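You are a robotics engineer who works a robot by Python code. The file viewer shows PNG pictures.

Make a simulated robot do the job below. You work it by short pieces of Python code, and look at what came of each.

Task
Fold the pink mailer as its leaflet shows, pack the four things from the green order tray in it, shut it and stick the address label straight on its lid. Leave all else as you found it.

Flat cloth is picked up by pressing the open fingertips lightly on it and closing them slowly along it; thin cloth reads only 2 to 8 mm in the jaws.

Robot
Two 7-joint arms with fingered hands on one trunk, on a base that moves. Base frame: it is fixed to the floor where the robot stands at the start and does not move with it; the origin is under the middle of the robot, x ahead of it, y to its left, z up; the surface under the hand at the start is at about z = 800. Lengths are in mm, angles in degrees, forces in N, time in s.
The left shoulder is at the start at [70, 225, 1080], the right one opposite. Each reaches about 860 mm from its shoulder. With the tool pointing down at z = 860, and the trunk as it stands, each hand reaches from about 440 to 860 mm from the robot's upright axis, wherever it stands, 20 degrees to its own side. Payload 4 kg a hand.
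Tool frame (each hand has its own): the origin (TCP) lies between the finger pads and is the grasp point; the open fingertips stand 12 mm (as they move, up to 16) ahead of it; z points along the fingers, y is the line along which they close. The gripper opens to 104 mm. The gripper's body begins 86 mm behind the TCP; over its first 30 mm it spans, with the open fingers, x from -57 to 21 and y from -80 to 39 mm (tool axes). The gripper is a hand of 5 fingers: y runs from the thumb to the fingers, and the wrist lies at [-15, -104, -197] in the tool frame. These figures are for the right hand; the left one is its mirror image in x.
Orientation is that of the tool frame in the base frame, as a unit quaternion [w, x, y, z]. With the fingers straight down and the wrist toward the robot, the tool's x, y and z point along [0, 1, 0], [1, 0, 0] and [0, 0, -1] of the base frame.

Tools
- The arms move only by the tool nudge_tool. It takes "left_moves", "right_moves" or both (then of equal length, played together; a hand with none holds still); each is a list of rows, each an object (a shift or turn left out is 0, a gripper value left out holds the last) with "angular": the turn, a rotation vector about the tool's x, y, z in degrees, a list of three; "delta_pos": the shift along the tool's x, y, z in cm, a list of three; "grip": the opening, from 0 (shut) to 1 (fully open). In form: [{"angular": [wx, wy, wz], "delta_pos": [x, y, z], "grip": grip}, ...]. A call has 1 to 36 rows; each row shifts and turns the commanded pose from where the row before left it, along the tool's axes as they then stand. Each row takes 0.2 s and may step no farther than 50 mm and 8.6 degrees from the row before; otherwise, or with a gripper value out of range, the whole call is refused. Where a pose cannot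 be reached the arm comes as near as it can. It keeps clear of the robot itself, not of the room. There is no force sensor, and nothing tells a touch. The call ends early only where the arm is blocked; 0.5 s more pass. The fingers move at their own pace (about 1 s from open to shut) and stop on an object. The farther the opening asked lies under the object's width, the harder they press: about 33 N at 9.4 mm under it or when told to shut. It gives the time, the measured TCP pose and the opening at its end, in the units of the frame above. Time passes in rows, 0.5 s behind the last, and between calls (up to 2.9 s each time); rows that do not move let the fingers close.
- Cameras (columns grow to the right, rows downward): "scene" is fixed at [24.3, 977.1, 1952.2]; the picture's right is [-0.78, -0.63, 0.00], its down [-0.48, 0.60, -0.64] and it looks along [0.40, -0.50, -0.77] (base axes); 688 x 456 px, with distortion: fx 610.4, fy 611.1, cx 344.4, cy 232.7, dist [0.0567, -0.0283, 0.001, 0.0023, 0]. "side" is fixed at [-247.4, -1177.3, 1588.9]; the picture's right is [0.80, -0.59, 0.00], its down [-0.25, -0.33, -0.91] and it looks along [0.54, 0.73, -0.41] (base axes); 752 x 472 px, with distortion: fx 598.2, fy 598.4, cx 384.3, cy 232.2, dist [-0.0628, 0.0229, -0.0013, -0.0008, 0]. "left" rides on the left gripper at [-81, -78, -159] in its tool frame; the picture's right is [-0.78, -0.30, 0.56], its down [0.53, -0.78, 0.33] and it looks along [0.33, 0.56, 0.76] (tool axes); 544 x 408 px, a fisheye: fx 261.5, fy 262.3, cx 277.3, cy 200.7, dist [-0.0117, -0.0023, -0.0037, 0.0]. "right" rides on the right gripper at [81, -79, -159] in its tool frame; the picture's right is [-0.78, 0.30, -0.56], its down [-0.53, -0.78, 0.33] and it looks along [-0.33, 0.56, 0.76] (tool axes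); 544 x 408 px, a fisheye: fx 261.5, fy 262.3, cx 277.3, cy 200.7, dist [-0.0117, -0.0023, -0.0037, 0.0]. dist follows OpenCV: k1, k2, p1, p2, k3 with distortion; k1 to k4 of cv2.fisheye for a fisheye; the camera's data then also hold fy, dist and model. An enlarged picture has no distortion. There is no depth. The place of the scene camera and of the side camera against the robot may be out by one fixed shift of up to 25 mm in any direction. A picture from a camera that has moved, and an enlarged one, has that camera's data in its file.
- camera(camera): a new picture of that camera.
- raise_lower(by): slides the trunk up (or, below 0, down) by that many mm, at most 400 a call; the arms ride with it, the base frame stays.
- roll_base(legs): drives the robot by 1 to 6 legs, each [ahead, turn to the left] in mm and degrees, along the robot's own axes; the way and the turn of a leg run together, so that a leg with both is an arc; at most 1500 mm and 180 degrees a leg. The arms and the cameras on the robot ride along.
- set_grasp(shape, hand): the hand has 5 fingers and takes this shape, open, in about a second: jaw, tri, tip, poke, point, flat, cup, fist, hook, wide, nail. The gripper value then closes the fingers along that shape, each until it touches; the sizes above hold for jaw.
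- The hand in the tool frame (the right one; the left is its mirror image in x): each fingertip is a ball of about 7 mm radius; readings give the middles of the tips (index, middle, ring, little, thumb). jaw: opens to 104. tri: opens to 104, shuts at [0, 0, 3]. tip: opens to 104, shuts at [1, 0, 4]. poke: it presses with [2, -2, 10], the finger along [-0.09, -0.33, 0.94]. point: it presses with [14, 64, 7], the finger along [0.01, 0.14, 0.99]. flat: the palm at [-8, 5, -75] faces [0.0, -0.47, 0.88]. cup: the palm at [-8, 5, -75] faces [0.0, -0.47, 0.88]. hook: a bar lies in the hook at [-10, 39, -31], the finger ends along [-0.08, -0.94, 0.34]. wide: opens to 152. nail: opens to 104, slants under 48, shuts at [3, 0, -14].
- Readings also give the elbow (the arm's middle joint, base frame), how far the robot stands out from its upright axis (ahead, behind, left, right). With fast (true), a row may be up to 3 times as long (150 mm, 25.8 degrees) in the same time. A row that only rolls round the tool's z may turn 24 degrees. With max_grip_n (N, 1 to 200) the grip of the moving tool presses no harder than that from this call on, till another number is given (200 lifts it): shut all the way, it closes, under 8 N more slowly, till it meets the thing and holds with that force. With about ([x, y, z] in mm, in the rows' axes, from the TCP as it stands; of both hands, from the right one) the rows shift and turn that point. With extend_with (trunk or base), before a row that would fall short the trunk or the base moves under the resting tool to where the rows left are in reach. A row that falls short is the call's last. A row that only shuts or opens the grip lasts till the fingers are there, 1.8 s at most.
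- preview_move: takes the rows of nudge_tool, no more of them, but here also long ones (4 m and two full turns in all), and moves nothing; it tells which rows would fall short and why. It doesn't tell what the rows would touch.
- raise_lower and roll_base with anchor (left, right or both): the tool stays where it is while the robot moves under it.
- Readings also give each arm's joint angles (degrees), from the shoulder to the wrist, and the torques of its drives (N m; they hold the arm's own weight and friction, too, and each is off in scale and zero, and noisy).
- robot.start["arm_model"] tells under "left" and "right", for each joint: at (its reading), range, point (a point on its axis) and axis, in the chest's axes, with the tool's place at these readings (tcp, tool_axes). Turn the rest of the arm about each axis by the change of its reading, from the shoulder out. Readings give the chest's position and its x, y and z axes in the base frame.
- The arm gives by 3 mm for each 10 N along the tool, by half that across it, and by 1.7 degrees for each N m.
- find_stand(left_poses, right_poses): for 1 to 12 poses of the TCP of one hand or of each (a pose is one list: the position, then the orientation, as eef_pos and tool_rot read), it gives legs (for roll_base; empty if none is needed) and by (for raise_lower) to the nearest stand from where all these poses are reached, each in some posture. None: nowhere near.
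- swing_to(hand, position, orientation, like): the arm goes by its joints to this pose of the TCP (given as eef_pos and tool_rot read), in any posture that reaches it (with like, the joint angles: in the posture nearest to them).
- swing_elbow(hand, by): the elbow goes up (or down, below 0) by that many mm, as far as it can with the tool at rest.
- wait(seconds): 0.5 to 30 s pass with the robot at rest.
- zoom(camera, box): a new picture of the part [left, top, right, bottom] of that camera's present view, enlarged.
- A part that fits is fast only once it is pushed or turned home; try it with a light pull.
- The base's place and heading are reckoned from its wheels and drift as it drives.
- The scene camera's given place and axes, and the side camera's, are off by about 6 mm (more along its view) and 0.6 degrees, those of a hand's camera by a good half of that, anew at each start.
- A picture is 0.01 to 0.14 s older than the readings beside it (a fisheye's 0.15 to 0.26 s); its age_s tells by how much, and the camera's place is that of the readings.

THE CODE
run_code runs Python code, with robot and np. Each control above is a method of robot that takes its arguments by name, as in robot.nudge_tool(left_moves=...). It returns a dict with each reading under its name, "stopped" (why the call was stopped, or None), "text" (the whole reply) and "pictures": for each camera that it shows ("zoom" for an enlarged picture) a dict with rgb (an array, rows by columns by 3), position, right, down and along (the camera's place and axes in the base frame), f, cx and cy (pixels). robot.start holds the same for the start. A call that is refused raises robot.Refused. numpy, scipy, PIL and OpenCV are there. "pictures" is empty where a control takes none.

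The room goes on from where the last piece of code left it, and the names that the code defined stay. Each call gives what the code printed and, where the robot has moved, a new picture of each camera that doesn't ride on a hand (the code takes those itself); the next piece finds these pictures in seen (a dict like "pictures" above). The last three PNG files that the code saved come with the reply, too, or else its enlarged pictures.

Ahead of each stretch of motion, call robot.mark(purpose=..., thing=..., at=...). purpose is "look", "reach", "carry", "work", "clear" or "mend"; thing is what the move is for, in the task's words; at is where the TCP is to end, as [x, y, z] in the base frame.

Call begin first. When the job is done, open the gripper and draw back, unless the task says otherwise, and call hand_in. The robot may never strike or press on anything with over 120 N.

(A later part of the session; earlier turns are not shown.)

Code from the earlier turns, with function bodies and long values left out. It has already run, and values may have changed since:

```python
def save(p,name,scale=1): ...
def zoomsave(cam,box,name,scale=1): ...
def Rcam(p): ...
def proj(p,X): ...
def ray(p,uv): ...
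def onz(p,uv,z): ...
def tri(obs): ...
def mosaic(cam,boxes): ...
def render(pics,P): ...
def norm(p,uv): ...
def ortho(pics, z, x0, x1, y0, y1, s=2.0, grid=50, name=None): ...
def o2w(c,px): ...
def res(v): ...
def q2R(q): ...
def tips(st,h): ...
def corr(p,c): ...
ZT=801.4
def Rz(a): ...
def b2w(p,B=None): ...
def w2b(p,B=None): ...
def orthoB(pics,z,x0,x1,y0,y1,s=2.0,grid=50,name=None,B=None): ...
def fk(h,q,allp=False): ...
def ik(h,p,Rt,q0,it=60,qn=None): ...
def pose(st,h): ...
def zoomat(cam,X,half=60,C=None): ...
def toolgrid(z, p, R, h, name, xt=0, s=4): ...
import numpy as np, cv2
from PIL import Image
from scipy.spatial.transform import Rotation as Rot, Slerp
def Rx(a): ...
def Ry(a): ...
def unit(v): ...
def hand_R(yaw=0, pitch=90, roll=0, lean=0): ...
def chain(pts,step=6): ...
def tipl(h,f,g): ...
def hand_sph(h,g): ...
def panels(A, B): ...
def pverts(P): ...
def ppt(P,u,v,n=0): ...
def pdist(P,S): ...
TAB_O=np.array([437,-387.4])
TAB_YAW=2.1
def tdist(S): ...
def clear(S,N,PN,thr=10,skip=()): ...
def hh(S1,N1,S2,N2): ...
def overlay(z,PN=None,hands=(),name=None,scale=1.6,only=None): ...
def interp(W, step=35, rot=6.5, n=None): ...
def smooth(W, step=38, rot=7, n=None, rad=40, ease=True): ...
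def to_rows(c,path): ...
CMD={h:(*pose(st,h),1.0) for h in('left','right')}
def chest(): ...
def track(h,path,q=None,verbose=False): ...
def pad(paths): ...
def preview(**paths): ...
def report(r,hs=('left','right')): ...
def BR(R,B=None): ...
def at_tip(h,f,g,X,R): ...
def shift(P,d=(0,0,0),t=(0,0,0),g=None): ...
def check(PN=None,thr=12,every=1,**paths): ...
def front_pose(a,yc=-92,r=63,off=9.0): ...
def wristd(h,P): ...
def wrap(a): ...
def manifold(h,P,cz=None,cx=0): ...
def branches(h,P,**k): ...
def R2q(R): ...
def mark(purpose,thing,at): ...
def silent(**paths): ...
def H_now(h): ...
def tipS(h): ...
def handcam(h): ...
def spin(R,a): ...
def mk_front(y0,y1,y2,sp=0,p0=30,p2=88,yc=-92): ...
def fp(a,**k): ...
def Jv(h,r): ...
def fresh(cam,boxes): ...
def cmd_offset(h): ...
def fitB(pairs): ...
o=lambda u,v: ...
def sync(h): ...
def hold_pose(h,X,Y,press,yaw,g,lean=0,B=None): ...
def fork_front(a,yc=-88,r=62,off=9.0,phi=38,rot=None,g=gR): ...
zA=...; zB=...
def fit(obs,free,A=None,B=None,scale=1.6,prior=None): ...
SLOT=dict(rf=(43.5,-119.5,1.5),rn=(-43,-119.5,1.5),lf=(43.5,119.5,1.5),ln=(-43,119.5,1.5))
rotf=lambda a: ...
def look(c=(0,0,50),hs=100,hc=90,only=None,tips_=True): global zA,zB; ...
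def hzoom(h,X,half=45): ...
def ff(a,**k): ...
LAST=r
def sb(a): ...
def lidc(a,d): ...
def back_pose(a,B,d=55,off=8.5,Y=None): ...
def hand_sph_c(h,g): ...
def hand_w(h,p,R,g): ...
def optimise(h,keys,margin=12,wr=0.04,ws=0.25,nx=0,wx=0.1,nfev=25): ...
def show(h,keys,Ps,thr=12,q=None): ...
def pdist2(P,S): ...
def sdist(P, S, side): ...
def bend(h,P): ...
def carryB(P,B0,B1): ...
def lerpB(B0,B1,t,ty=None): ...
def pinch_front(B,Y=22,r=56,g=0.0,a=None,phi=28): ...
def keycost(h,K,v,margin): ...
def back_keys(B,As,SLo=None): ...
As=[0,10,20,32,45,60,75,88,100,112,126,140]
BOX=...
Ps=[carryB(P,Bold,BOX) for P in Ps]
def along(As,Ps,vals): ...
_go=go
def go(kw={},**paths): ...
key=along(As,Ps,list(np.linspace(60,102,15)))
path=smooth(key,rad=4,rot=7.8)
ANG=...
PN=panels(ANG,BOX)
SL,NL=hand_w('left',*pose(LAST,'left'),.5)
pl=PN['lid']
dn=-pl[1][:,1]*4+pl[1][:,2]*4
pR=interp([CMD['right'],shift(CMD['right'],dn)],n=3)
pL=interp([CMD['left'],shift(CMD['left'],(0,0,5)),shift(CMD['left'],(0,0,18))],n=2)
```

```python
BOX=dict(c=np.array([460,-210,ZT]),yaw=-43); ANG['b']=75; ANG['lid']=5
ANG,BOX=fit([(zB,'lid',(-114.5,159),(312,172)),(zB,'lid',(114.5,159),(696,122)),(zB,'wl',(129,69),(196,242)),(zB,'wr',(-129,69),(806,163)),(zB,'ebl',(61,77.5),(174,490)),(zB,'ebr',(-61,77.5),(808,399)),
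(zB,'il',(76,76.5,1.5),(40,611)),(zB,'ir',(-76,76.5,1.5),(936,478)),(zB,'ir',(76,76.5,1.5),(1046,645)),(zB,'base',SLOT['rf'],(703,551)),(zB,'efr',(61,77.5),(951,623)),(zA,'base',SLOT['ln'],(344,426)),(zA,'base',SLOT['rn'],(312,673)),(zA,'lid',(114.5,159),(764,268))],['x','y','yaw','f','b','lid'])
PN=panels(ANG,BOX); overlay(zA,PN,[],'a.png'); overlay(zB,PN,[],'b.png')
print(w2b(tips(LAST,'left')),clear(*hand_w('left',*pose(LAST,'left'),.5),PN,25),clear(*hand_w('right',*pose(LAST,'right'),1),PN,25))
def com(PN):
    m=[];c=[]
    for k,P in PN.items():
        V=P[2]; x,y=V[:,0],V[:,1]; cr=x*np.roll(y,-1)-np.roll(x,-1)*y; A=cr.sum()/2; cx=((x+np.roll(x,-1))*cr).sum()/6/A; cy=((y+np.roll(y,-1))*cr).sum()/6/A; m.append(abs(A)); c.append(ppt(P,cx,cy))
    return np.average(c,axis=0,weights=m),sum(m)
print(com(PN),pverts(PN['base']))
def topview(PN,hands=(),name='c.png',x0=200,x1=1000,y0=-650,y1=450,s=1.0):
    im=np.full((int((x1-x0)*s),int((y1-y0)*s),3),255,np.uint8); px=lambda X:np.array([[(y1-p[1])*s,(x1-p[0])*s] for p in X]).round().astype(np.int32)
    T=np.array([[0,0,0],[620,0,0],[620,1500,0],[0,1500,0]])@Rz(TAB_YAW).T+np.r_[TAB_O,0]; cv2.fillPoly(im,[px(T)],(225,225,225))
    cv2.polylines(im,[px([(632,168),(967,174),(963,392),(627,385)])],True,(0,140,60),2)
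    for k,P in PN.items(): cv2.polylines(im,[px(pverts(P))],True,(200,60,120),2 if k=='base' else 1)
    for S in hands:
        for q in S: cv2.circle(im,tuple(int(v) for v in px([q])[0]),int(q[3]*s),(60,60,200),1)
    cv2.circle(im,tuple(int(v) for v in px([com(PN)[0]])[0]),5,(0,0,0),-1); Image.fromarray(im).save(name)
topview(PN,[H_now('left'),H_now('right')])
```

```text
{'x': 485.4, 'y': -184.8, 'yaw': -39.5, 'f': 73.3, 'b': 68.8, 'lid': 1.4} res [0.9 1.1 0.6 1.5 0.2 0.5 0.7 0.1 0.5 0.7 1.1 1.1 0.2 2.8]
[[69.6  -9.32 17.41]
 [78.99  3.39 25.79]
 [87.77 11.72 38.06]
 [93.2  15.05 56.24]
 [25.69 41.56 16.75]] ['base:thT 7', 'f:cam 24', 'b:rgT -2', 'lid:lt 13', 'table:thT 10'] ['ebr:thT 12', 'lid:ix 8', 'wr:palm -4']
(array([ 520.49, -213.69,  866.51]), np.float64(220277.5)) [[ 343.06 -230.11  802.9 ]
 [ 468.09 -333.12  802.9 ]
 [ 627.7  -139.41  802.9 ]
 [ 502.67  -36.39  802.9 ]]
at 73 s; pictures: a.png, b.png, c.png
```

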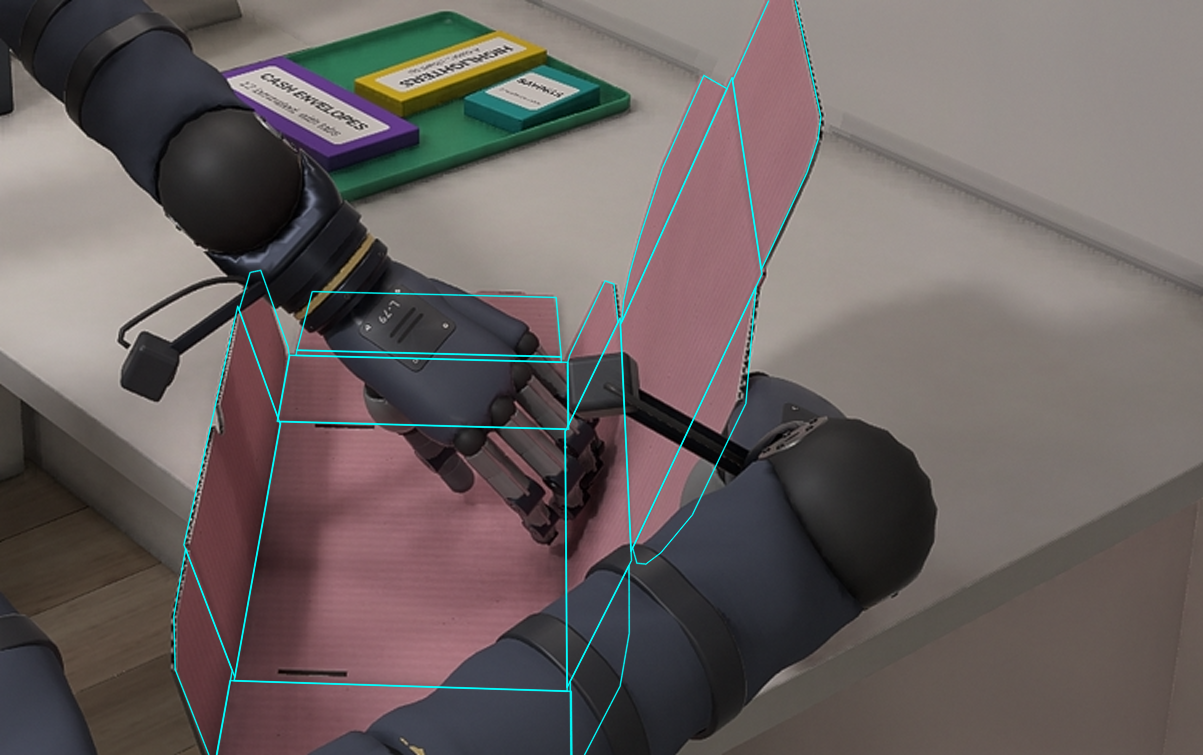

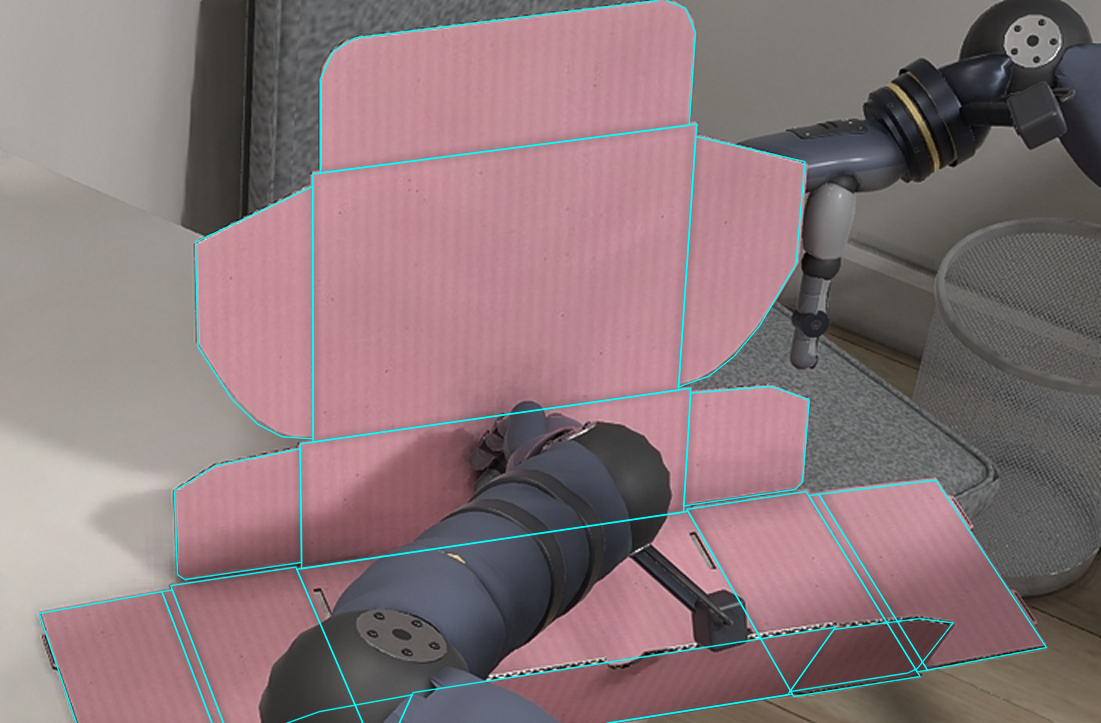

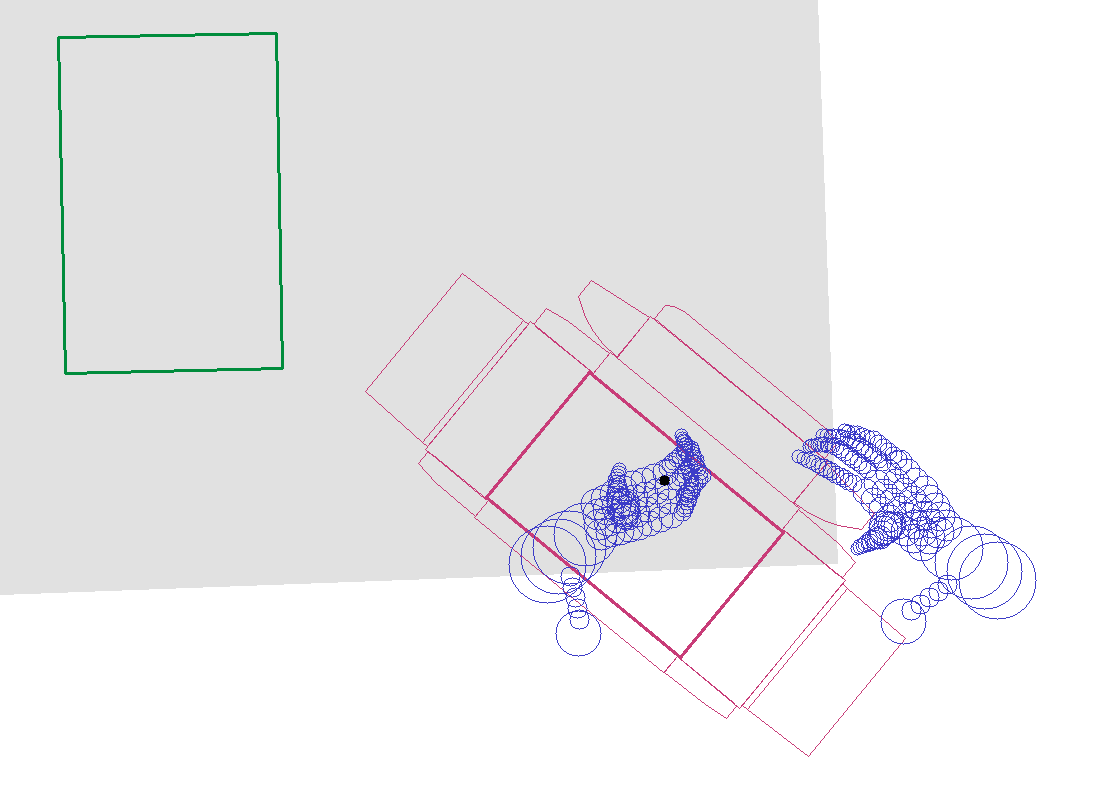

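```python
def rot_about(P,o,axis,deg):
    Q=Rot.from_rotvec(np.radians(deg)*unit(axis)).as_matrix(); return (o+Q@(P[0]-o),Q@P[1],P[2])
ob=b2w([81,0,1.5]); ay=BR(np.eye(3))[:,1]
c0=CMD['right']
k1=rot_about(c0,ob,ay,14); k2=shift(rot_about(c0,ob,ay,27),d=ay*-25); k3=shift(rot_about(c0,ob,ay,30),d=ay*-85+[0,0,15])
k1=(k1[0],c0[1],1.);k2=(k2[0],c0[1],1.);k3=(k3[0],c0[1],1.)
pR=smooth([c0,k1,k2,k3],n=9,rad=14,ease=True)
BB=dict(c=np.array([487,-40,ZT]),yaw=3)
G=pinch_front(BOX,g=0.4,phi=34,Y=30); Gup=shift(G,t=(0,0,-30),d=(0,0,28))
cL=CMD['left']; u1=shift(cL,d=BR(np.eye(3))@[-25,5,40]); u2=(b2w([-50,45,112]),Slerp([0,1],Rot.from_matrix([cL[1],G[1]]))(.6).as_matrix(),.42)
pL=[cL]*4+smooth([cL,u1,u2,Gup,G],step=30,rad=14,rot=7.8)
check(lambda i:panels({**ANG,'b':np.interp(i,[0,5],[66,42]),'lid':0},BOX),left=pL,right=pR,thr=14)
n=14; ts=np.arange(1,n+1)/n; ts=ts*ts*(3-2*ts)*.6+ts*.4
Bs=[lerpB(BOX,BB,t) for t in ts]; drag=[carryB((G[0],G[1],0.),BOX,B) for B in Bs]
print(silent(left=pL,right=pR)); print(silent(left=pL[4:]+drag)); print([t[0].round() for t in track('left',pL+drag)[-5:]],wristd('left',drag[-1]))
SR,NR=hand_w('right',*pR[-1]); print([clear(SR,NR,panels({**ANG,'b':42,'lid':0},B),20) for B in Bs])
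```

```text
0 hh 98(md-ixT) | l [ 534 -202  824] ['base:thT 8', 'b:rgT -1', 'table:thT 11'] q[  90   -1 -105   86   49  -40   18] | r [ 506 -384  899] ['ebr:thT 11', 'lid:ix 5', 'wr:palm -9'] q[ 14  65   1  89 116 -69 -29]
 1 hh 105(md-ixT) | l [ 534 -202  824] ['base:thT 8', 'b:rgT 2', 'table:thT 11'] q[  88    0 -102   86   48  -41   15] | r [ 514 -394  889] ['lid:ix 7', 'wr:palm -9'] q[ 17  63   0  85 114 -71 -31]
 2 hh 115(md-ixT) | l [ 534 -202  824] ['base:thT 8', 'b:rgT 5', 'table:thT 11'] q[  86    0 -100   86   48  -43   13] | r [ 517 -406  880] ['lid:ix 10', 'wr:palm -11'] q[ 18  61   1  82 113 -74 -33]
 3 hh 126(md-ixT) | l [ 534 -202  824] ['base:thT 8', 'b:mdT 8', 'table:thT 11'] q[ 84   1 -98  86  47 -44  11] | r [ 515 -420  872] ['lid:ix 13', 'wr:palm -14'] q[ 18  61   2  79 113 -76 -35]
 4 hh 143(md-ixT) | l [ 530 -196  835] [] q[ 84   2 -96  89  47 -46  10] | r [ 508 -435  870] ['wr:ix -10'] q[ 16  61   4  77 113 -78 -37]
 5 hh 168(md-ixT) | l [ 520 -185  858] [] q[ 85   4 -93  93  48 -50  10] | r [ 499 -447  872] ['wr:md -10'] q[ 15  61   7  76 114 -80 -38]
 6 hh 195(md-ixT) | l [ 512 -173  871] [] q[ 84   8 -90  97  51 -51  13] | r [ 489 -460  875] ['wr:md -10'] q[ 13  62  10  75 115 -81 -39]
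 7 hh 219(md-ixT) | l [ 505 -162  879] [] q[ 82  11 -87  99  53 -51  16] | r [ 482 -469  877] ['wr:ixT -7'] q[ 12  62  12  75 115 -83 -40]
 8 hh 239(md-ixT) | l [ 498 -152  887] [] q[ 81  14 -84 102  55 -51  19] | r [ 480 -473  878] ['wr:ixT -8'] q[ 11  62  12  74 115 -84 -40]
 9 hh 255(ix-ixT) | l [ 491 -141  896] [] q[ 79  17 -81 104  57 -51  22] | r [ 480 -473  878] ['wr:ixT -8'] q[ 11  62  13  74 115 -84 -40]
10 hh 268(ix-ixT) | l [ 484 -130  904] [] q[ 77  20 -79 106  59 -51  26] | r [ 480 -473  878] ['wr:ixT -8'] q[ 12  62  13  74 114 -84 -40]
11 hh 282(ixT-ixT) | l [ 476 -120  912] [] q[ 75  23 -76 109  61 -50  30] | r [ 480 -473  878] ['wr:ixT -8'] q[ 12  62  13  74 114 -84 -40]
12 hh 294(ixT-ixT) | l [ 467 -110  913] [] q[ 73  26 -74 111  61 -49  34] | r [ 480 -473  878] ['wr:ixT -8'] q[ 12  62  13  74 114 -84 -40]
13 hh 306(ixT-ixT) | l [ 457 -101  912] ['f:thT 14'] q[ 69  28 -72 114  61 -48  39] | r [ 480 -473  878] ['wr:ixT -8'] q[ 12  62  13  74 114 -84 -40]
14 hh 318(ixT-ixT) | l [447 -92 912] [] q[ 66  31 -70 117  61 -46  43] | r [ 480 -473  878] ['wr:ixT -8'] q[ 12  62  13  74 114 -84 -40]
15 hh 330(ixT-ixT) | l [437 -83 910] [] q[ 62  34 -68 119  61 -44  48] | r [ 480 -473  878] ['wr:ixT -8'] q[ 12  62  13  74 114 -84 -40]
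16 hh 323(ixT-ixT) | l [433 -89 885] [] q[ 59  33 -69 119  57 -42  49] | r [ 480 -473  878] ['wr:ixT -8'] q[ 12  62  13  74 114 -84 -40]
17 hh 319(ixT-ixT) | l [431 -95 867] [] q[ 56  32 -70 118  54 -41  49] | r [ 480 -473  878] ['wr:ixT -8'] q[ 12  62  13  74 114 -84 -40]
18 hh 317(ixT-ixT) | l [430 -98 859] [] q[ 55  32 -71 117  53 -40  49] | r [ 480 -473  878] ['wr:ixT -8'] q[ 12  62  13  74 114 -84 -40]
every row is in reach
left hand would fall short: row 28 (row 28: joint 4 at its end (1 is at the shoulder); short by 5.0 mm and 2.0 degrees; the last pose is in reach with the trunk moved by 
[array([ 33.,  33., -62., 142.,   6., -73.,  83.]), array([ 32.,  32., -62., 143.,   3., -77.,  84.]), array([ 30.,  31., -62., 143.,  -1., -80.,  85.]), array([ 29.,  30., -62., 143.,  -3., -82.,  85.]), array([ 27.,  29., -62., 143.,  -5., -84.,  85.])] 231.2385617510742
[['wr:ixT -5'], ['wr:ixT 5'], [], [], [], [], [], [], [], [], [], [], [], []]
at 73 s; pictures: scene, side
```

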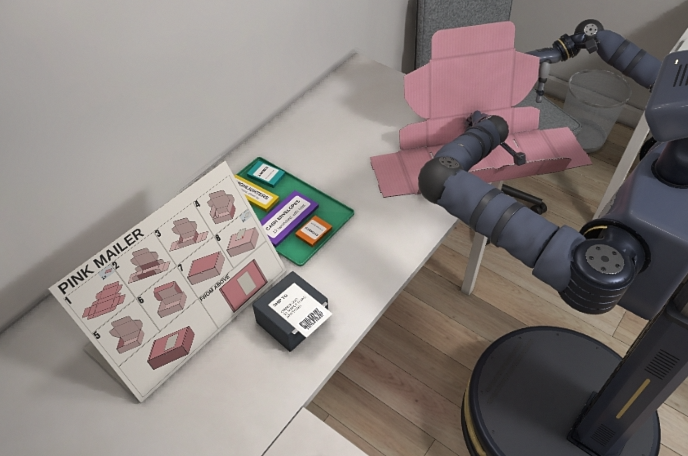

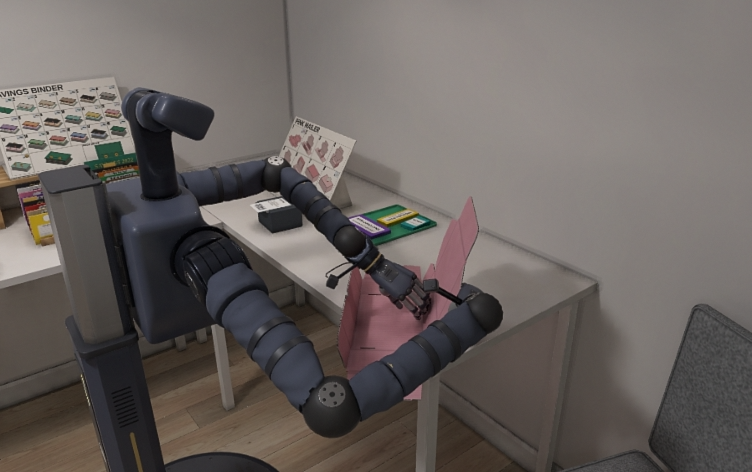

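```python
nb=BR(np.eye(3))@np.array([np.sin(np.radians(45)),0,-np.cos(np.radians(45))])
k1=rot_about(c0,ob,ay,13); k2=shift(rot_about(c0,ob,ay,27),d=ay*-12); k3=shift(rot_about(c0,ob,ay,29),d=ay*-95+nb*6+[0,0,6])
pR=smooth([c0,k1,k2,k3],n=10,rad=10,ease=True)
BB=dict(c=np.array([487,-100,ZT]),yaw=2)
pL=[cL]*5+smooth([cL,u1,u2,Gup,G],step=30,rad=14,rot=7.8)
check(lambda i:panels({**ANG,'b':np.interp(i,[0,5],[66,42]),'lid':0},BOX),right=pR,thr=14)
Bs=[lerpB(BOX,BB,t) for t in ts]; drag=[carryB((G[0],G[1],0.),BOX,B) for B in Bs]
print(silent(left=pL,right=pR)); print(silent(left=pL[5:]+drag)); print([t[0].round() for t in track('left',pL+drag)[-3:]],wristd('left',drag[-1]))
SR,NR=hand_w('right',*pR[-1]); print([clear(SR,NR,panels({**ANG,'b':42,'lid':0},B),20) for B in Bs])
```

```text
0 hh 97(md-ixT) | r [ 504 -383  901] ['ebr:thT 11', 'lid:ix 5', 'wr:palm -8'] q[ 15  65   1  88 117 -70 -27]
 1 hh 101(md-ixT) | r [ 510 -388  895] ['ebr:thT 11', 'lid:ix 5', 'wr:palm -8'] q[ 20  63  -2  83 117 -75 -26]
 2 hh 106(md-ixT) | r [ 516 -393  890] ['ebr:thT 11', 'lid:ix 5', 'wr:palm -8'] q[ 24  60  -4  77 116 -79 -24]
 3 hh 113(md-ixT) | r [ 519 -400  883] ['ebr:thT 12', 'lid:ix 6', 'wr:palm -6'] q[ 28  58  -6  71 116 -83 -24]
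 4 hh 120(md-ixT) | r [ 521 -407  875] ['ebr:thT 14', 'lid:ix 7', 'wr:palm -5'] q[ 31  57  -8  65 117 -87 -23]
 5 hh 129(md-ixT) | r [ 521 -418  868] ['lid:ix 9', 'wr:palm -3'] q[ 35  55 -10  58 117 -91 -23]
 6 hh 147(md-ixT) | r [ 506 -440  867] ['wr:ix 5'] q[ 34  57 -10  55 119 -94 -25]
 7 hh 166(md-ixT) | r [ 491 -461  867] ['wr:ix 11'] q[ 34  59 -10  52 120 -96 -27]
 8 hh 181(md-ixT) | r [ 480 -476  866] [] q[ 34  60 -10  49 121 -98 -29]
 9 hh 188(md-ixT) | r [ 476 -483  866] [] q[ 34  61 -11  48 122 -99 -30]
every row is in reach
every row is in reach
[array([ 32.,  20., -67., 138.,  -4., -84.,  84.]), array([ 31.,  18., -67., 138.,  -7., -86.,  84.]), array([ 30.,  17., -67., 138.,  -9., -88.,  84.])] 266.72247135489033
[['wr:ixT 19'], [], [], [], [], [], [], [], [], [], [], [], [], []]
at 73 s; pictures: scene, side
```

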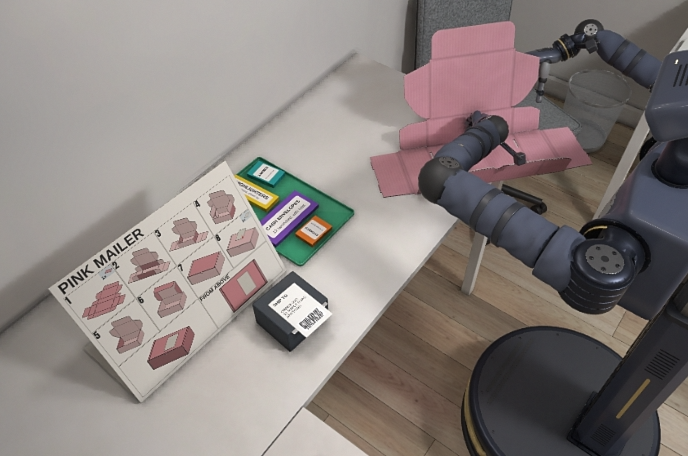

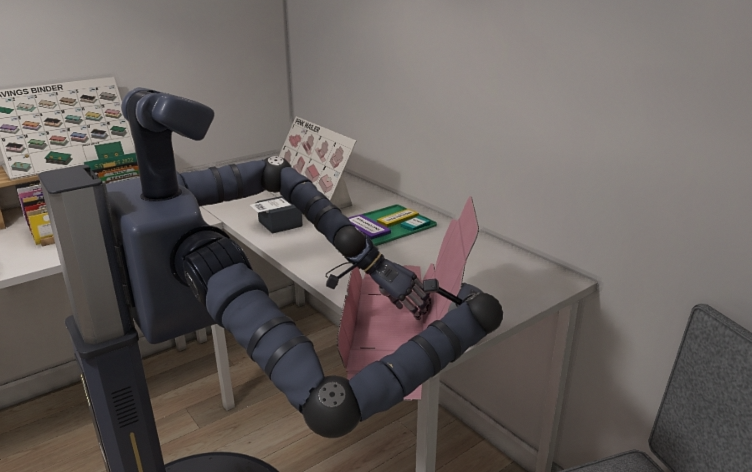

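```python
for b in (35,42,50,60): print(b,w2b(com(panels({**ANG,'b':b,'lid':0},BOX))[0]))
pin=shift(cL,d=BR(np.eye(3))@[-6,2,-13])
pL=interp([cL,pin],n=2)
mark('mend','pink mailer, pinned while the lid is let back',pR[-1][0])
r=go(left=pL,right=pR); ANG['b']=45; ANG['lid']=0
look((60,-10,80),hs=130,hc=120)
```

```text
35 [74.82  0.   42.41]
42 [70.07  0.   48.38]
50 [63.79  0.   54.44]
60 [54.86  0.   60.7 ]
t 76.5 rows 10 chest [-0.8, -0.2, 1082.0]
left at [ 531.7 -198.9  817.3] err [ 0.9 -2.5  6.7] rot err [ 0.2 -0.4  0. ] open 51.4 q [  91.   -1. -108.   87.   47.  -38.   22.] elbow [ 402.  205. 1080.]
right at [ 477.  -481.8  866.7] err [1.3 1.2 0.5] rot err [-0.4 -0.1 -0. ] open 101.6 q [ 35.  61. -12.  48. 122. -99. -30.] elbow [ 177. -513.  958.]
at 77 s; pictures: scene, side, a.png, b.png
```

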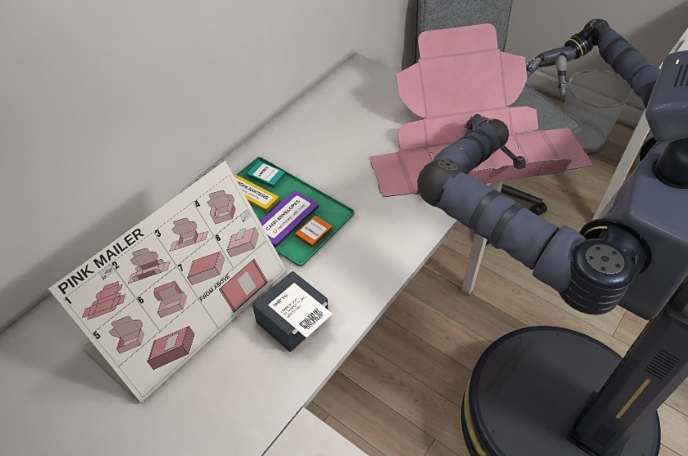

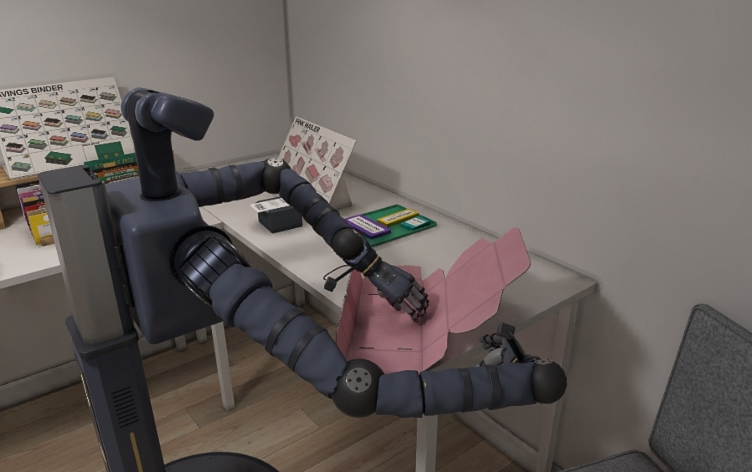

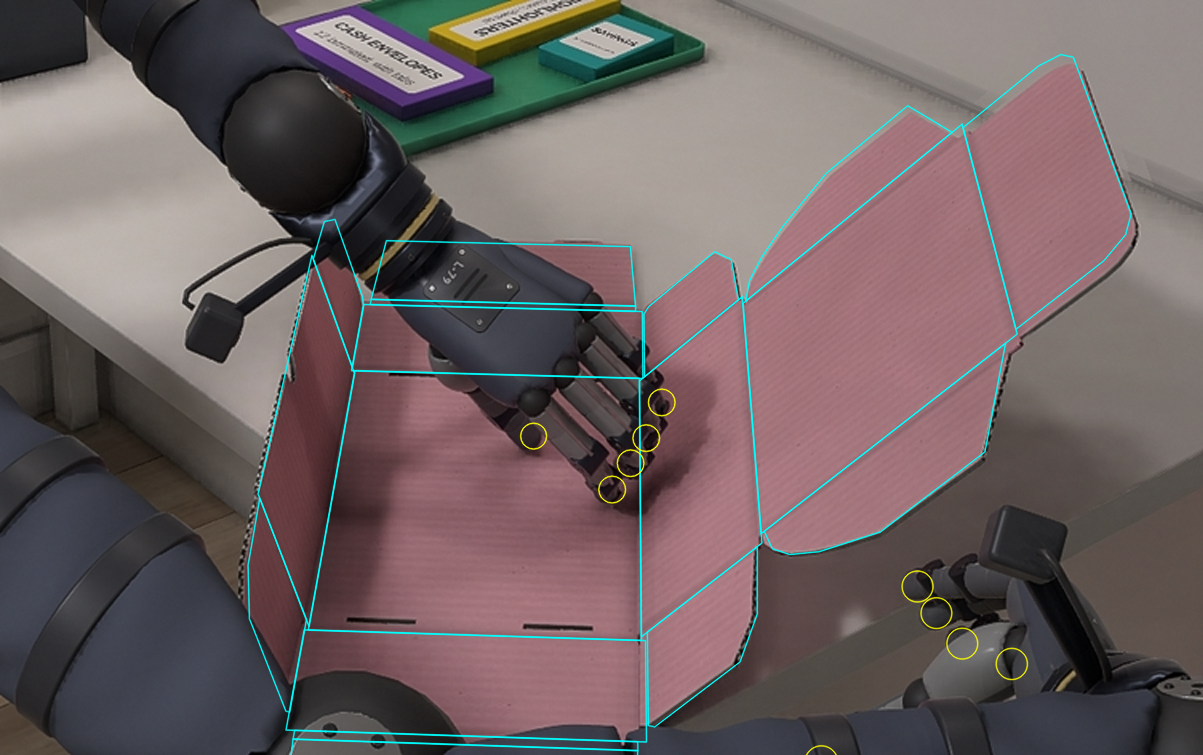

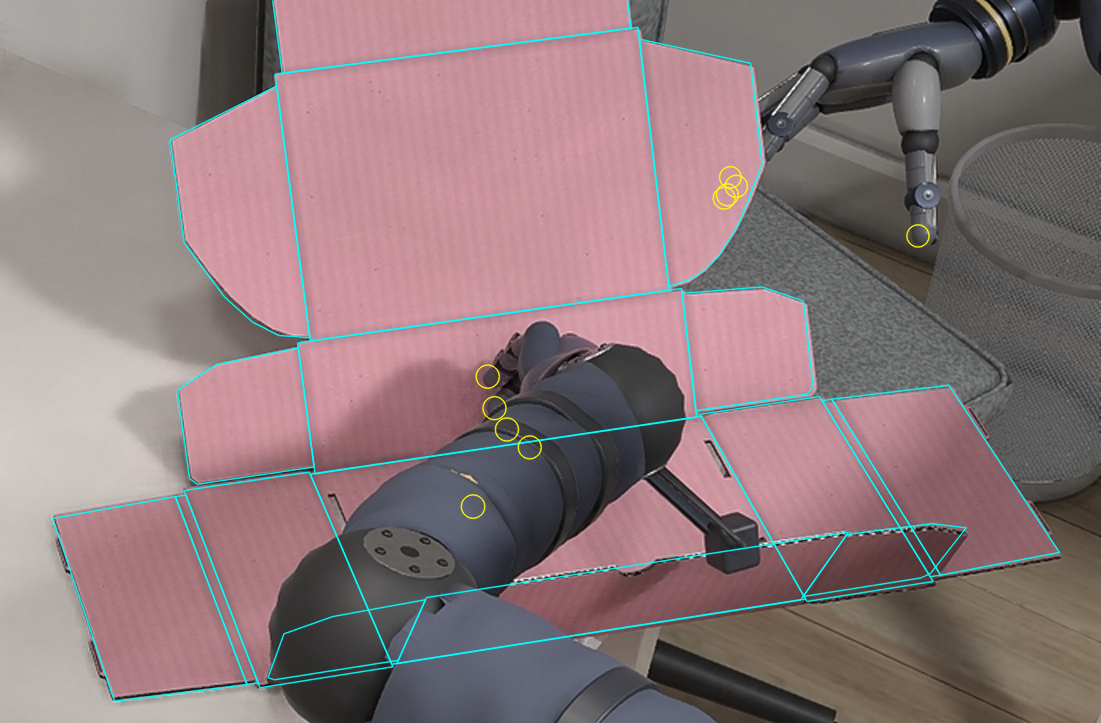

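```python
ANG['b']=44; ANG['f']=72
G=pinch_front(BOX,g=0.4,phi=34,Y=30); Gup=shift(G,t=(0,0,-30),d=(0,0,30))
cL=CMD['left']; u1=shift(cL,d=BR(np.eye(3))@[-18,5,52]); u2=(b2w([-50,45,116]),Slerp([0,1],Rot.from_matrix([cL[1],G[1]]))(.6).as_matrix(),.42)
pL=smooth([cL,u1,u2,Gup,G],step=32,rad=14,rot=7.8)
print([clear(*hand_w('left',*P),panels(ANG,BOX),9) for P in pL])
mark('mend','pink mailer front wall, to square the blank',G[0])
r=go(left=pL+[(G[0],G[1],0.)])
BT=dict(c=BB['c']+[0,0,0],yaw=-1)
Bs=[lerpB(BOX,BT,t) for t in ts]; drag=[carryB(CMD['left'],BOX,B) for B in Bs]
s=silent(left=drag); print(s)
if 'every' in s:
    mark('carry','pink mailer blank',drag[-1][0])
    r=go(left=drag); BOX=dict(BB)
    look((60,-10,60),hs=130,hc=120)
```

```text
[['base:thT 8'], [], [], [], [], [], [], [], [], [], [], [], [], [], []]
t 82.2 rows 16 chest [-0.1, -0.6, 1081.7]
left at [429.4 -97.7 860.3] err [ 0.3 -0.7  1.4] rot err [-0.1  0.  -0.1] open 0.2 q [ 69.  34. -87. 117.  46. -29.  64.] elbow [337. 396. 981.]
right at [ 477.3 -483.6  866.3] err [ 1.6 -0.6  0.1] rot err [-0.3  0.  -0.1] open 101.6 q [ 35.  61. -13.  48. 123. -98. -31.] elbow [ 180. -511.  960.]
every row is in reach
t 85.3 rows 14 chest [0.4, -0.2, 1078.1]
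left at [387.6 -65.8 858.8] err [-0.8  0.5 -0.1] rot err [-0.2 -0.2 -0.3] open 0.2 q [ 44.  25. -78. 139.  -4. -85.  97.] elbow [286. 347. 861.]
right at [ 477.1 -483.7  866.4] err [ 1.4 -0.7  0.2] rot err [-0.3 -0.1  0. ] open 101.6 q [ 35.  62. -13.  48. 123. -98. -30.] elbow [ 179. -513.  959.]
at 85 s; pictures: scene, side, a.png, b.png
```

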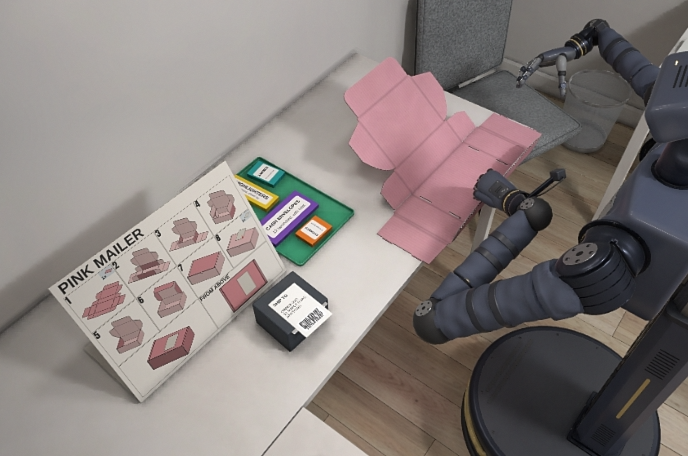

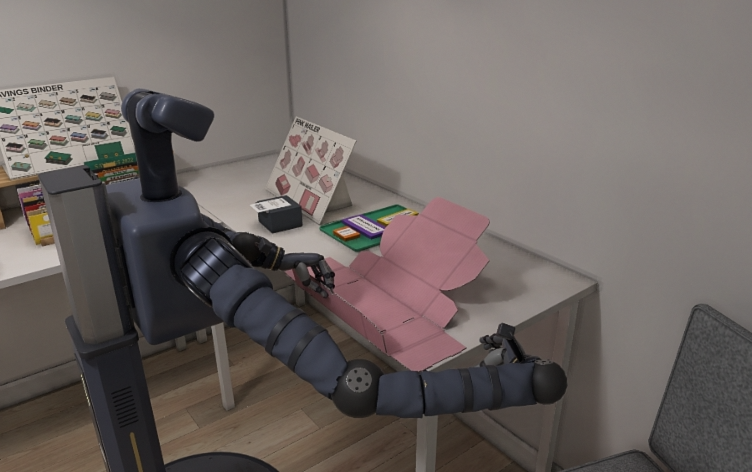

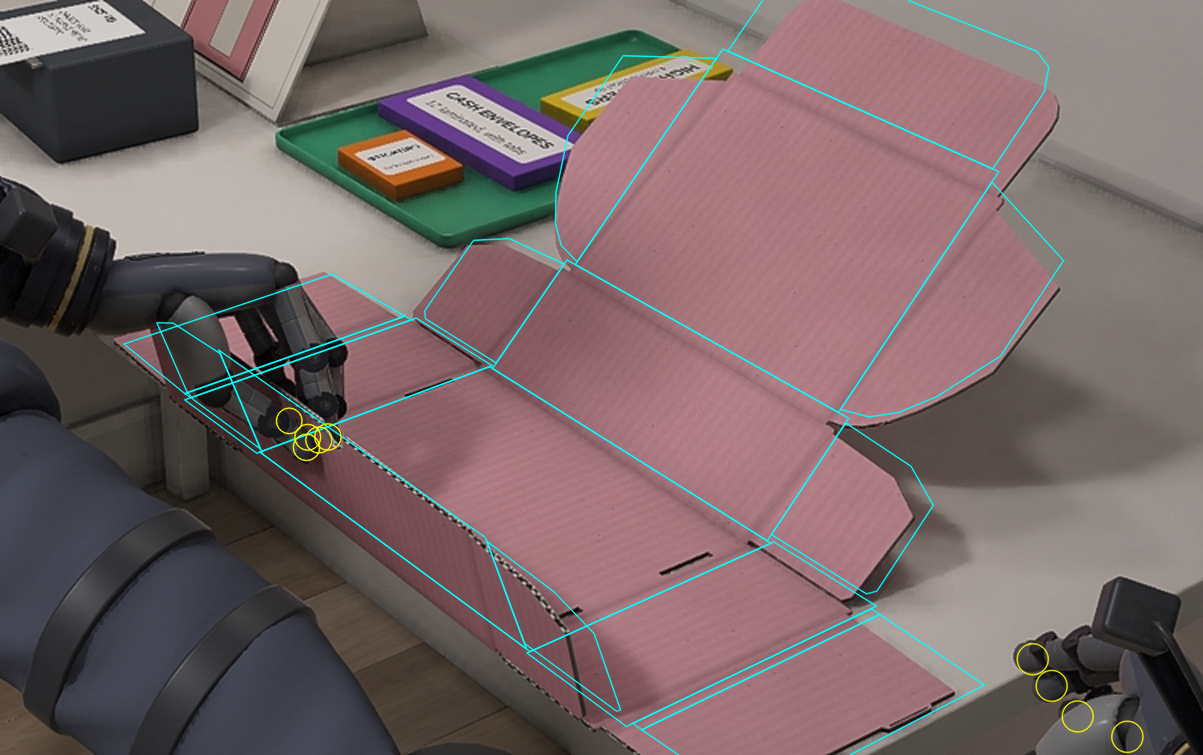

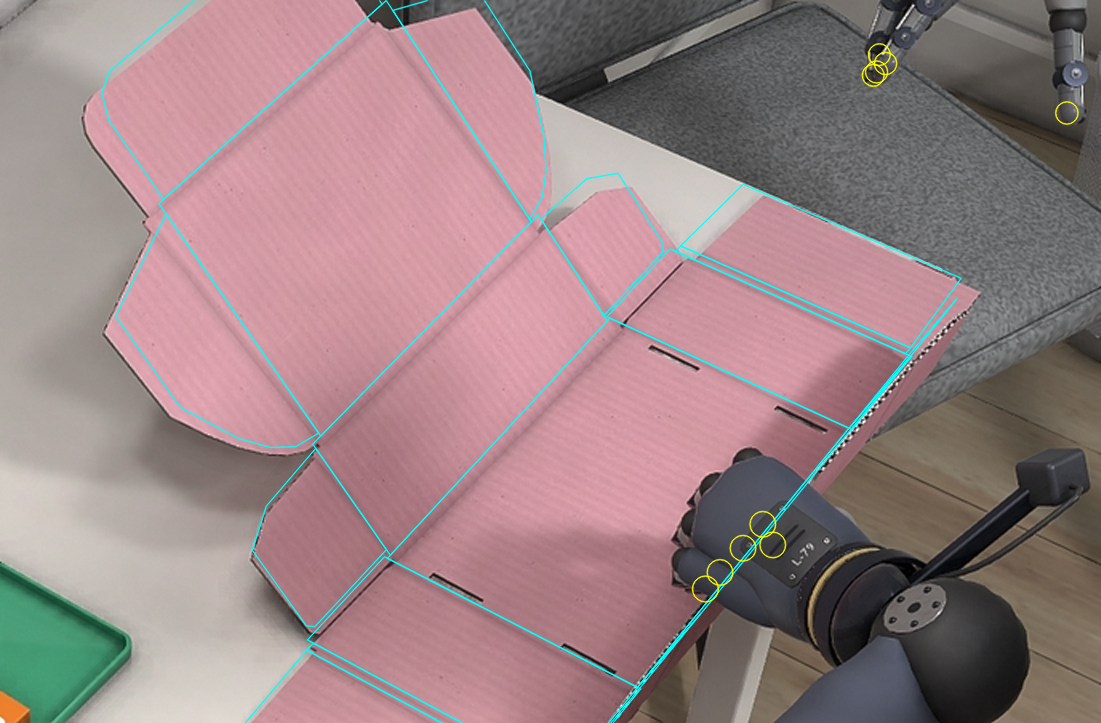

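```python
ANG,BOX=fit([(zB,'base',SLOT['rf'],(674,358)),(zB,'base',SLOT['rn'],(801,419)),(zB,'base',SLOT['lf'],(456,587)),(zB,'base',SLOT['ln'],(588,659)),(zA,'base',SLOT['rf'],(686,563)),(zA,'ir',(-76,76.5,1.5),(953,690)),(zA,'il',(-76,76.5,1.5),(114,341)),
(zB,'lid',(-114.5,159),(144,220)),(zA,'lid',(114.5,159),(1002,203)),(zB,'wl',(129,69),(105,331)),(zA,'wr',(-129,69),(1058,288)),(zB,'ebl',(61,77.5),(251,558)),(zA,'ebr',(-61,77.5),(913,516)),(zA,'efr',(61,77.5),(568,634))],['x','y','yaw','f','b','lid'])
PN=panels(ANG,BOX); topview(PN,[H_now('left'),H_now('right')])
for Y in (-287,-200,0,200,287): 
    p=b2w([-83,Y,0]); print(Y,'overhang',-((p-np.r_[TAB_O,ZT])@Rz(TAB_YAW))[0].round(1))
```

```text
{'x': 476.9, 'y': -95.2, 'yaw': 0.6, 'f': 76.3, 'b': 39.6, 'lid': -2.3} res [0.2 0.5 0.8 0.4 0.7 1.2 1.6 1.6 1.1 0.7 1.7 0.8 0.3 1.5]
-287 overhang 39.9
-200 overhang 37.6
0 overhang 32.4
200 overhang 27.1
287 overhang 24.9
at 85 s; pictures: c.png
```

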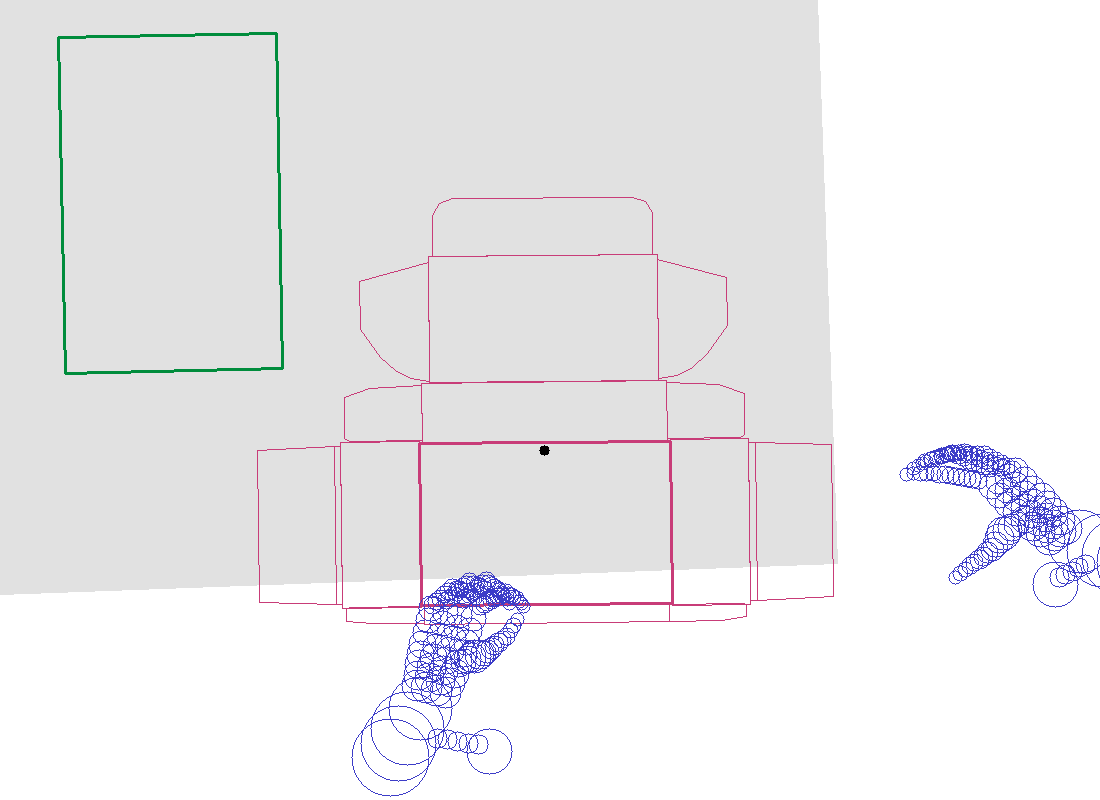

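```python
z1=corr(robot.zoom(camera='side',box=[500,230,640,318])['pictures']['zoom'],'side'); save(z1,'a.png',1.6)
z2=corr(robot.zoom(camera='side',box=[400,345,600,471])['pictures']['zoom'],'side'); save(z2,'b.png',1.6)
z3=corr(robot.zoom(camera='scene',box=[250,30,430,150])['pictures']['zoom'],'scene'); save(z3,'c.png',1.6)
```

```text
at 85 s; pictures: a.png, b.png, c.png
```

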